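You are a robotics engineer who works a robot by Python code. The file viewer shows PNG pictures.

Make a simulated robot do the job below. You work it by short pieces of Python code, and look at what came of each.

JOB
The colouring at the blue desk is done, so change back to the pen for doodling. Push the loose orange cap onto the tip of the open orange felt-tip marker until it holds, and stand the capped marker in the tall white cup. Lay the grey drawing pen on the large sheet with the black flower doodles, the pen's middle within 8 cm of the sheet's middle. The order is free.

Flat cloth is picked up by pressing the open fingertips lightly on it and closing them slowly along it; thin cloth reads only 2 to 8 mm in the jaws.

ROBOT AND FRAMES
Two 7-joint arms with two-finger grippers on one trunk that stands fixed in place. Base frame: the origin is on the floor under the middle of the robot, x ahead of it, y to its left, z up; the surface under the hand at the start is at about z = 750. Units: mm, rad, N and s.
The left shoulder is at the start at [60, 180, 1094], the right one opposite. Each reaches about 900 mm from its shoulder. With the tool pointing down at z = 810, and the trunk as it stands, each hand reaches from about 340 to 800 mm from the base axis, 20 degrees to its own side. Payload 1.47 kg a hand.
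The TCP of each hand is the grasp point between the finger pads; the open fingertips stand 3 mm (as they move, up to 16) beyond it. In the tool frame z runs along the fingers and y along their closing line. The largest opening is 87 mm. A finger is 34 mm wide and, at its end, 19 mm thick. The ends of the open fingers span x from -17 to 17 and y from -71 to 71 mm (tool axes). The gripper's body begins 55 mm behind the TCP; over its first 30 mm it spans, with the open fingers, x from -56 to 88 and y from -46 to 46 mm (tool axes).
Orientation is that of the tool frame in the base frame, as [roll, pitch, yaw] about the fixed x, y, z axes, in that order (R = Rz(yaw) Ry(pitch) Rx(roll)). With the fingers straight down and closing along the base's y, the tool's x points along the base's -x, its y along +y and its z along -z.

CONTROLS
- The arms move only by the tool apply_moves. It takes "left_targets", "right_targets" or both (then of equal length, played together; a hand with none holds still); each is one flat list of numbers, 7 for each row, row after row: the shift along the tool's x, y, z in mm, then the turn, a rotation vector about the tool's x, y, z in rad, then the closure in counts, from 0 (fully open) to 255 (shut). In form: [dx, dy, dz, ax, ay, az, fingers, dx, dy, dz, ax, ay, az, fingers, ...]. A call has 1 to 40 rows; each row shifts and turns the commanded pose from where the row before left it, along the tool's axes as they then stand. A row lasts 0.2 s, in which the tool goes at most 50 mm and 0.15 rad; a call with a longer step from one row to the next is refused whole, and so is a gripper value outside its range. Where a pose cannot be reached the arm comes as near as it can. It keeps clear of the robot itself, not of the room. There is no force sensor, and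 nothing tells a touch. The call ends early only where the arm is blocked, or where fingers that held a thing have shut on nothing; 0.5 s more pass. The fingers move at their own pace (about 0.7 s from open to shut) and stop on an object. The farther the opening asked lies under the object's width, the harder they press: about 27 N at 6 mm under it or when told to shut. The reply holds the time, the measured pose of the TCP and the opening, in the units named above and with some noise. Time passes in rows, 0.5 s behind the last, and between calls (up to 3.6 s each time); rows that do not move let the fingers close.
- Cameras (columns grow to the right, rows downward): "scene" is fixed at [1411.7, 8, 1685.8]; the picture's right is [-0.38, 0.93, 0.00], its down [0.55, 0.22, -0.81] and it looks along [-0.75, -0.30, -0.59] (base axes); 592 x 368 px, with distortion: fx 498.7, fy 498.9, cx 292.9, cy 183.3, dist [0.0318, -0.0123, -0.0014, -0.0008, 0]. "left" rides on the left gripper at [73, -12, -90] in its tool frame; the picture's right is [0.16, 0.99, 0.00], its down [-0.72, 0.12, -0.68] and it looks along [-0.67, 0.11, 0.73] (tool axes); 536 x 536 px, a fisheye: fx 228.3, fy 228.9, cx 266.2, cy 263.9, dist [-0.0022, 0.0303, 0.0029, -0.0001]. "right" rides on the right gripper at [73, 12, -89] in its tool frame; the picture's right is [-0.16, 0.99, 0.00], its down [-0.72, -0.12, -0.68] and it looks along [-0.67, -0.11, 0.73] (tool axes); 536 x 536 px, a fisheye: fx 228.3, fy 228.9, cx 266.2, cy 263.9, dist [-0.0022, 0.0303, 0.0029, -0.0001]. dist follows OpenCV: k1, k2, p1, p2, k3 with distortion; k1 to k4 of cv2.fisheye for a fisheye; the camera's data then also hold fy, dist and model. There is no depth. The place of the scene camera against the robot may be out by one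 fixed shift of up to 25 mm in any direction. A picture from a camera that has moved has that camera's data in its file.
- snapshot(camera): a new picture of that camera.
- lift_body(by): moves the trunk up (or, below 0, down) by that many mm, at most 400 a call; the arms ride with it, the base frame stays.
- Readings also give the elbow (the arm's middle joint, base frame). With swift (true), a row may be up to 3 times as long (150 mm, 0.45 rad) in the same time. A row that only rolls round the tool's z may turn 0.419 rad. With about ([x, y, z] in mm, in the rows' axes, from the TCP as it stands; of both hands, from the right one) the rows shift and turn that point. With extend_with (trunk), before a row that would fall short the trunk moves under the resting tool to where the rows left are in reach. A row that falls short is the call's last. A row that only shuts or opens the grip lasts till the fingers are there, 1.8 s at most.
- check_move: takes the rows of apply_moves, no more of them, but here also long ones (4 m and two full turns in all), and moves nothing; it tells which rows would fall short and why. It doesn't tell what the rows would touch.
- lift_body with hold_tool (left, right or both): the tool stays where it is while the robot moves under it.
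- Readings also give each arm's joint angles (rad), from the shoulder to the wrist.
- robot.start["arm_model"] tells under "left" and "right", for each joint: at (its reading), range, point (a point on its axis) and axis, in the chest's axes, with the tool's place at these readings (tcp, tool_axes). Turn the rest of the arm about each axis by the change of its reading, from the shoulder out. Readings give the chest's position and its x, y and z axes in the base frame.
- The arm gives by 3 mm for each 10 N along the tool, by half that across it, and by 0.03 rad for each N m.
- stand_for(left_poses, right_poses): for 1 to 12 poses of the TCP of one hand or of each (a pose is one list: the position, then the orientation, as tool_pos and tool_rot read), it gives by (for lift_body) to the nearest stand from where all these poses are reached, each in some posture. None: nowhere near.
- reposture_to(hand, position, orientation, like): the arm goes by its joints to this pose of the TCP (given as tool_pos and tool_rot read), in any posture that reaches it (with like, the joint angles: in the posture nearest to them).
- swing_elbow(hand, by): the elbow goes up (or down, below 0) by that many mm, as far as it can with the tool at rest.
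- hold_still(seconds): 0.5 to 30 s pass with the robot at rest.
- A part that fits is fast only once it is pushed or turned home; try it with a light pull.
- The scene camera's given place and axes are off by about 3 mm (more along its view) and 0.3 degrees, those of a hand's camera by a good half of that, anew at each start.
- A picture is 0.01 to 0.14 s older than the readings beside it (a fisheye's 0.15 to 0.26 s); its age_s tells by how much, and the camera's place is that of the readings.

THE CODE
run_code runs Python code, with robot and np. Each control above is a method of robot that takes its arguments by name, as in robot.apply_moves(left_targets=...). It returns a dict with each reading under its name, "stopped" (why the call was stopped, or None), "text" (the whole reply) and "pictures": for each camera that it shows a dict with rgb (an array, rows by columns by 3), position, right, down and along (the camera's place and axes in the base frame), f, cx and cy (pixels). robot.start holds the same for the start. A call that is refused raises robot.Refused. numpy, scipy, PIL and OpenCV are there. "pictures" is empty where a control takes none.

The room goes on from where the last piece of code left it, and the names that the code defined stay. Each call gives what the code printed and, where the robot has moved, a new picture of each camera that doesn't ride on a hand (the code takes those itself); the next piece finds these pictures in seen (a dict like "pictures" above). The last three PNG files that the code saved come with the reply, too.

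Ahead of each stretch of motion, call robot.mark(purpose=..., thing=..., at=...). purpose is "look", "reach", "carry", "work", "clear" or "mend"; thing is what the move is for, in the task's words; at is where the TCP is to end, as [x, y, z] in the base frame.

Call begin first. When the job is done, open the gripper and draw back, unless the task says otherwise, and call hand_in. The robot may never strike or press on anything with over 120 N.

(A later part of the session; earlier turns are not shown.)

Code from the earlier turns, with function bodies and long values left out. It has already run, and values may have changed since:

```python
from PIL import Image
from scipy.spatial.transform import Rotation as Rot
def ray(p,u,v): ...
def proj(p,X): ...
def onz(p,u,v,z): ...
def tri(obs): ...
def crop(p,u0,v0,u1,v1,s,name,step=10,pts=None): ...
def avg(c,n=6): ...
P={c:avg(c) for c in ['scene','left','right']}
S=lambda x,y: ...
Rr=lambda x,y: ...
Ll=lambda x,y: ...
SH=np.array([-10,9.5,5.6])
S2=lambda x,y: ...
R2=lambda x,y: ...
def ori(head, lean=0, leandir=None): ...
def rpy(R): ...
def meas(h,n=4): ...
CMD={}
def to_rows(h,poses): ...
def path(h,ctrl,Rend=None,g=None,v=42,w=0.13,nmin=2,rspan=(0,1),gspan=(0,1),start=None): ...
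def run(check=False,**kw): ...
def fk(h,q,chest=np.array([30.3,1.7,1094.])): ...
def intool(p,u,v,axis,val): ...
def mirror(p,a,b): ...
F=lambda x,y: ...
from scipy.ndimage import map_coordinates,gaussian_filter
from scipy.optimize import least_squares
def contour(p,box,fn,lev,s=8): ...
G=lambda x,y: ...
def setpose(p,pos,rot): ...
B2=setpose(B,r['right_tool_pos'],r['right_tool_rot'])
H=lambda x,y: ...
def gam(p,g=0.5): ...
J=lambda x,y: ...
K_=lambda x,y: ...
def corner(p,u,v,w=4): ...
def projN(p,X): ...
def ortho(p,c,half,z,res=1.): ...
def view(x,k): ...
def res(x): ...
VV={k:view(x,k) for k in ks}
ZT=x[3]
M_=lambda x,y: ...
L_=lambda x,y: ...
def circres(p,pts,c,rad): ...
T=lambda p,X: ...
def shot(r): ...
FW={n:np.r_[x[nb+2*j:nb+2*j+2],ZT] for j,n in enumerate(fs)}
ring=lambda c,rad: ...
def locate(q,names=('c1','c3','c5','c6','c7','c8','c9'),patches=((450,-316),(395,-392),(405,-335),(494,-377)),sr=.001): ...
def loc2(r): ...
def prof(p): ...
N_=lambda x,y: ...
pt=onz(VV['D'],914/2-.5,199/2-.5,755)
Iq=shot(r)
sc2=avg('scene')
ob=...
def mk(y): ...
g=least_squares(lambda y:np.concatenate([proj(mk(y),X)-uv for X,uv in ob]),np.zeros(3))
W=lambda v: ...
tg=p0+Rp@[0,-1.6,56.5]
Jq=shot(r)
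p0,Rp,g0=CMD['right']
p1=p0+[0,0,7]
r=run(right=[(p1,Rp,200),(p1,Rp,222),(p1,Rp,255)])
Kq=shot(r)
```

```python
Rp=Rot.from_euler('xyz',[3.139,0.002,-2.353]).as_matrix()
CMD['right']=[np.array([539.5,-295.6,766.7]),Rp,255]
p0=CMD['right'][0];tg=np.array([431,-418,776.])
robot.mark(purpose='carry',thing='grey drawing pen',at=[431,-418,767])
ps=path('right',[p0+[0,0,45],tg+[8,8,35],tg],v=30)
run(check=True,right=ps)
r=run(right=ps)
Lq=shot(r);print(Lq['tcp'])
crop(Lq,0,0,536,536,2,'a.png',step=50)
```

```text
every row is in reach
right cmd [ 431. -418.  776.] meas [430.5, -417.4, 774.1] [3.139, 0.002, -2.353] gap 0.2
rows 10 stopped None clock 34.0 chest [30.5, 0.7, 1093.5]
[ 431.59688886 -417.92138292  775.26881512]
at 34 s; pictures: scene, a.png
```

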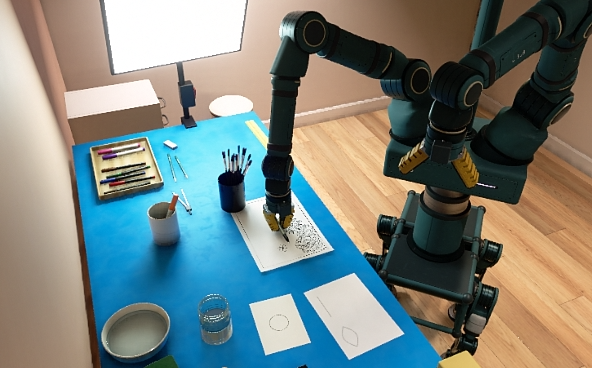

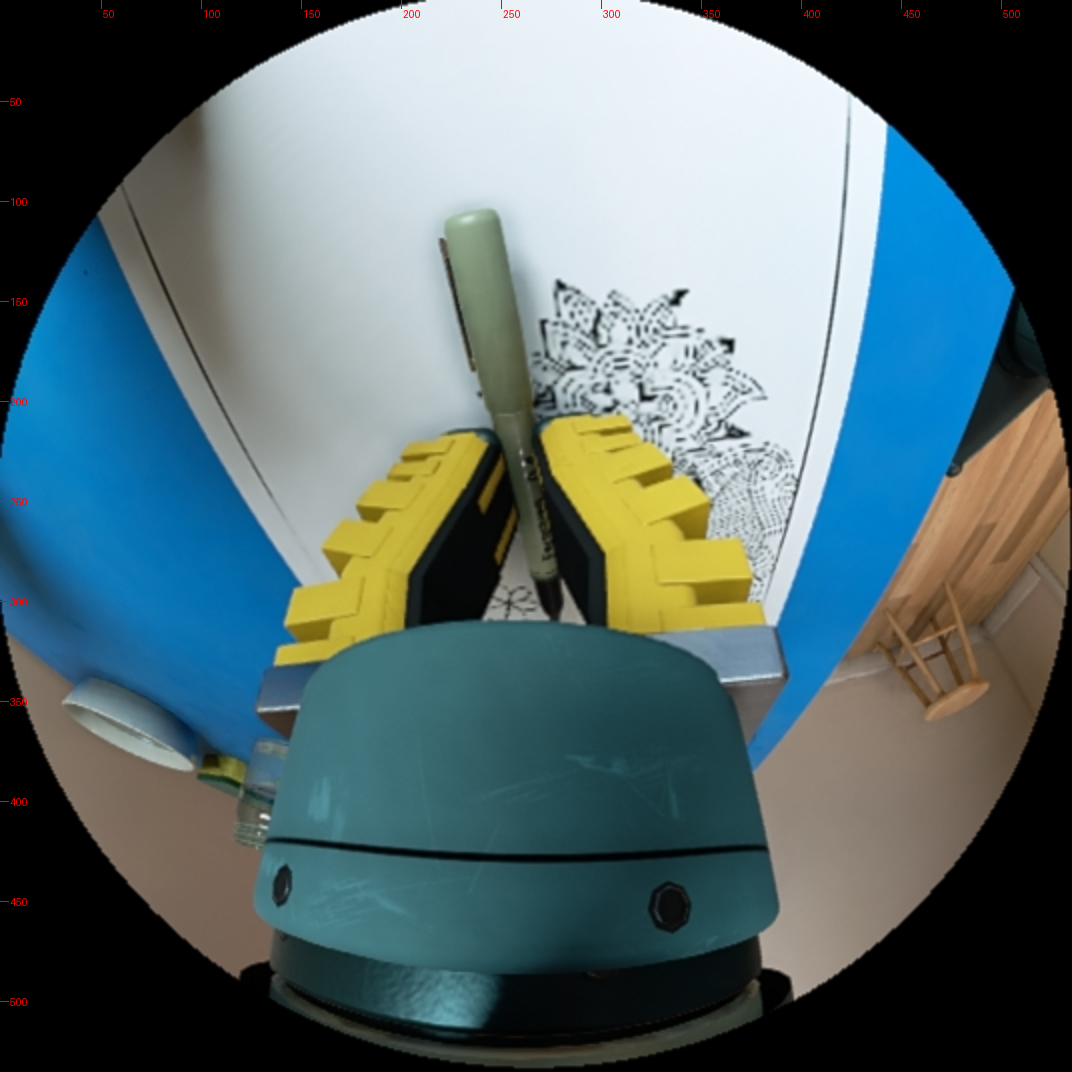

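```python
def width(p,ss):
    c=np.array([423,-424,ZT]);a=np.array([.7071,.7071,0]);b=np.array([.7071,-.7071,0]);out=[]
    for s in ss:
        e=[]
        for sg in (1,-1):
            t=np.arange(98,118,.1);X=c+s*a+sg*t[:,None]*b;uv=projN(p,X)
            v=map_coordinates(p['rgb'][...,0].astype(float),[uv[:,1],uv[:,0]],order=1)
            lv=(np.max(v)+v[-10:].mean())/2;e.append(t[np.where(v>lv)[0][-1]])
        out.append(sum(e))
    return np.round(out,1)
w0=width(VV['E'],[-60,-30,100,130]);wk=width(Kq,[120,130,140]);wl=width(Lq,[-40,-20,0,20,40]);print(w0,wk,wl)
for p,w in [(Kq,wk),(Lq,wl)]: print('cam height',(p['position'][2]-ZT)*np.median(w0)/np.median(w))
```

```text
[212.2 206.7 212.4 213. ] [213.2 213.1 214.2] [212.8 213.  213.3 213.4 213.7]
cam height 107.99226705334556
cam height 115.39575435416585
at 34 s; pictures: none, as the robot has not moved
```

```python
p1=CMD['right'][0]+[0,0,-7.3]
robot.mark(purpose='carry',thing='grey drawing pen',at=[float(v) for v in p1])
r=run(right=path('right',[p1],v=4))
robot.mark(purpose='clear',thing='grey drawing pen',at=[float(v) for v in p1])
r=run(right=[(p1,Rp,225),(p1,Rp,200),(p1,Rp,165)])
Mq=shot(r)
crop(Mq,130,70,400,340,4,'a.png',step=50)
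```

```text
right cmd [ 431.  -418.   768.7] meas [430.7, -417.5, 768.1] [3.14, 0.0, -2.354] gap 0.2
rows 2 stopped None clock 34.7 chest [30.4, 0.8, 1093.5]
right cmd [ 431.  -418.   768.7] meas [430.7, -417.5, 767.6] [3.14, 0.0, -2.354] gap 32.3
rows 3 stopped None clock 36.0 chest [30.5, 0.7, 1093.5]
at 36 s; pictures: scene, a.png
```

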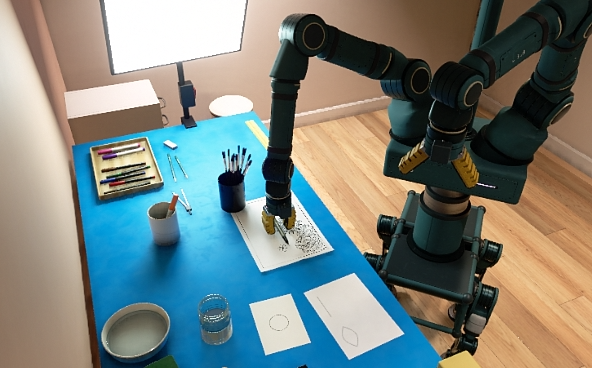

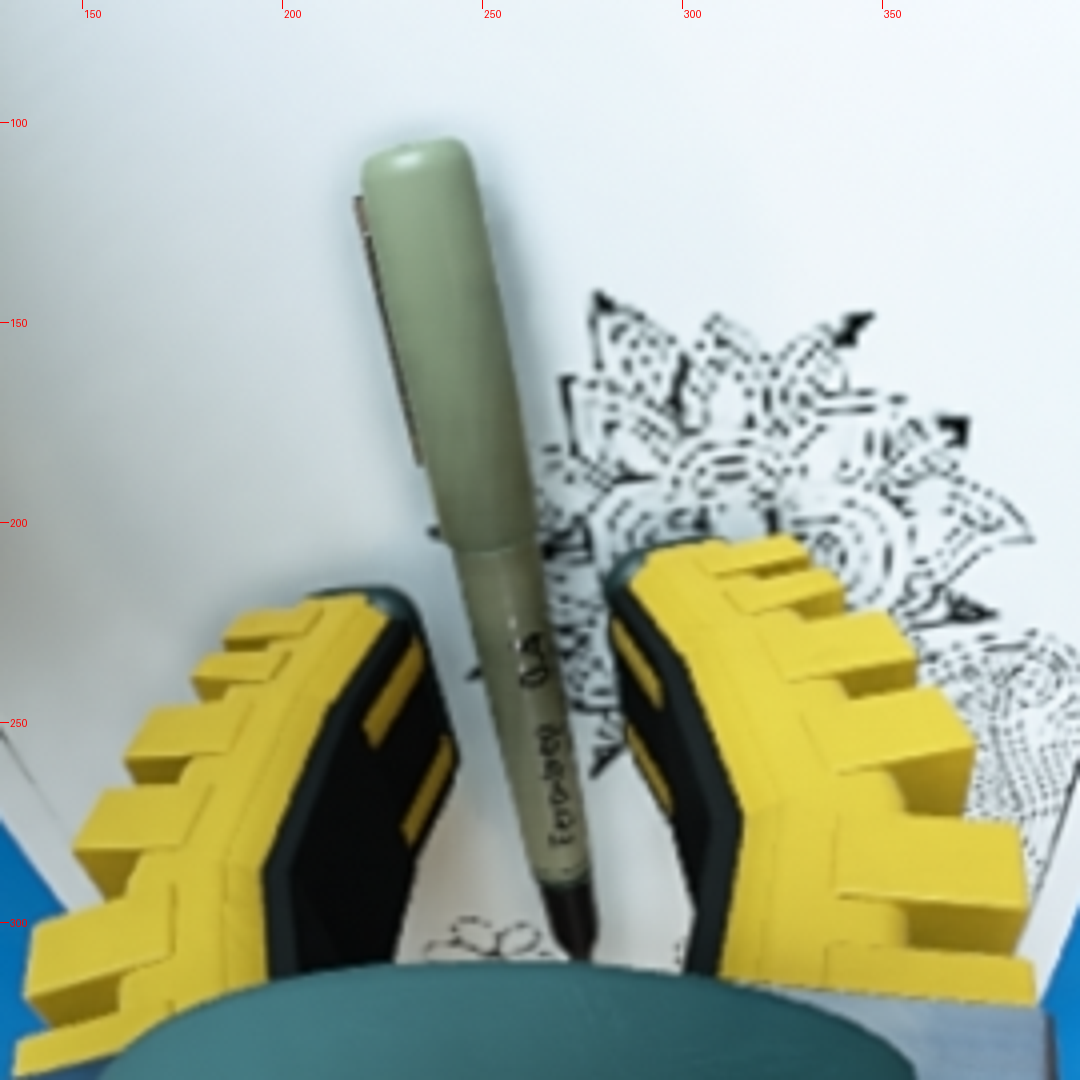

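```python
p1=CMD['right'][0]+[0,0,220]
robot.mark(purpose='clear',thing='grey drawing pen',at=[float(v) for v in p1])
r=run(right=path('right',[p1],g=0,gspan=(.12,.9)))
Nq=shot(r)
crop(Nq,0,0,536,536,2,'a.png',step=50)
sc3=avg('scene');sc3['position']=sc3['position']+SH
crop(sc3,130,135,350,300,6,'c.png',pts=[[423,-426,750]])
d=np.abs(sc3['rgb'].astype(int)-P['scene']['rgb']).astype(np.uint8)
Image.fromarray(np.clip(d.astype(int)*2,0,255).astype(np.uint8)).resize((1184,736)).save('b.png')
```

```text
right cmd [ 431.  -418.   988.7] meas [432.0, -416.2, 987.5] [-3.138, 0.004, -2.353] gap 86.8
rows 8 stopped None clock 38.1 chest [30.5, 0.6, 1093.4]
at 38 s; pictures: scene, a.png, c.png, b.png
```

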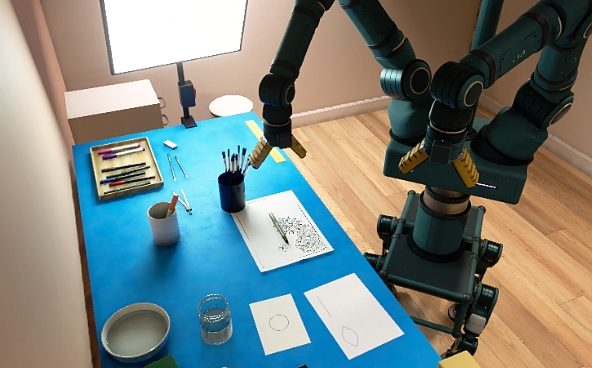

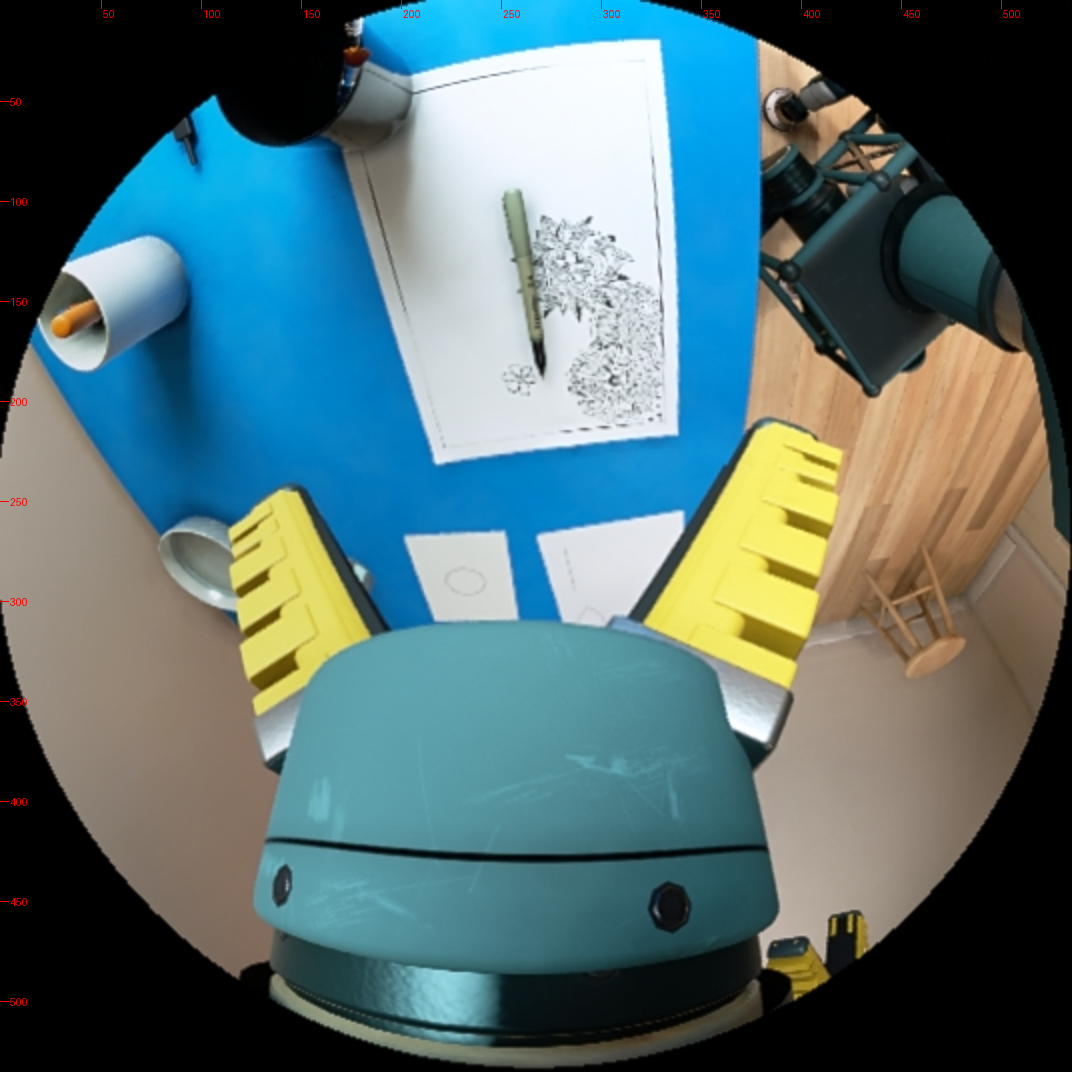

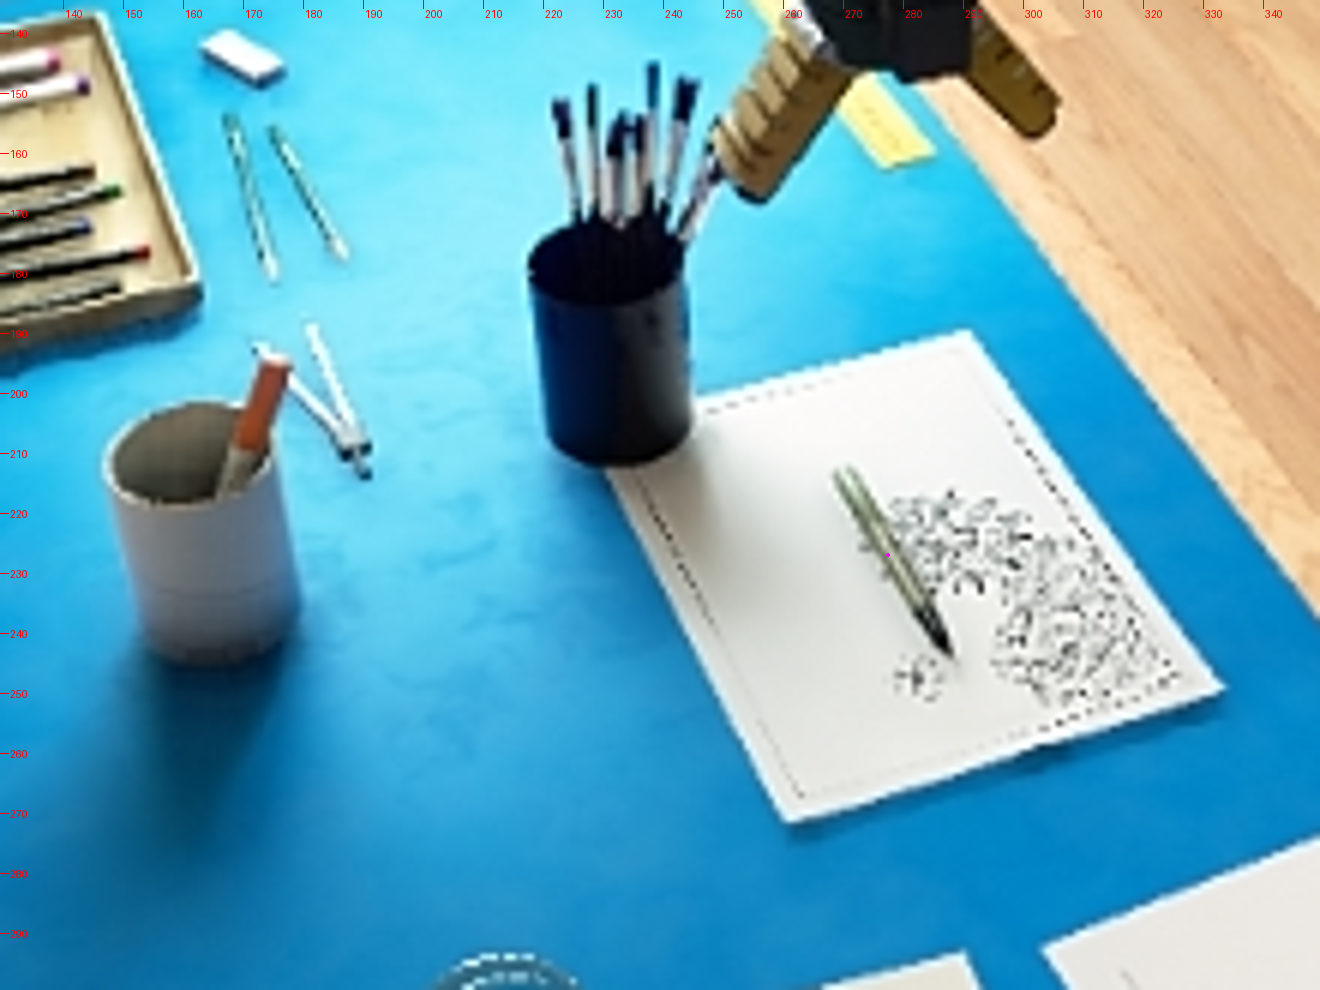

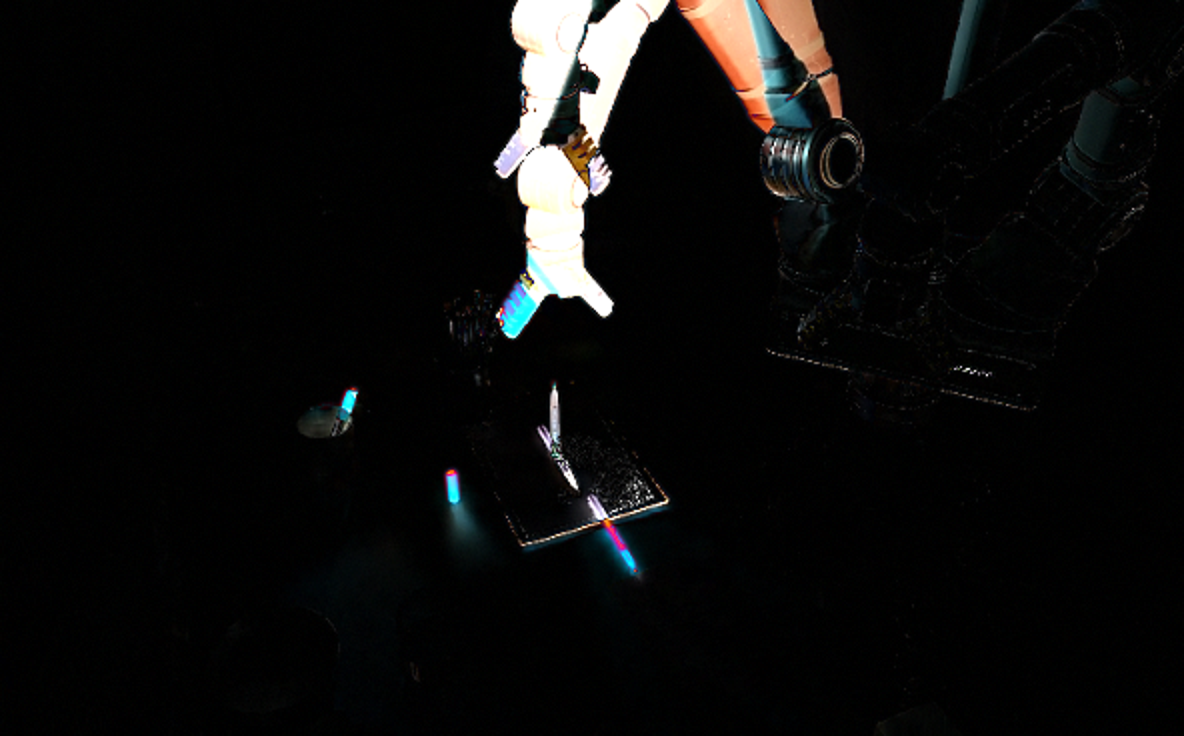

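```python
U=lambda x,y,z:onz(Nq,x/2-.5,y/2-.5,z)
sm=(U(661,40,749)+U(435,465,749))/2;pm_=(U(512,189,755)+U(544,383,755))/2
print(sm,pm_,np.linalg.norm((sm-pm_)[:2]))
print('cup area change since release',np.abs(sc3['rgb'][190:245,145:182].astype(float)-sc2['rgb'][190:245,145:182]).mean())
```

```text
[ 426.79628619 -423.53049686  749.        ] [ 435.28276057 -414.73132218  755.        ] 12.224799481750521
cup area change since release 1.027027027027027
at 38 s; pictures: none, as the robot has not moved
```

Request:
hand_in()

```text
Handed in.
```

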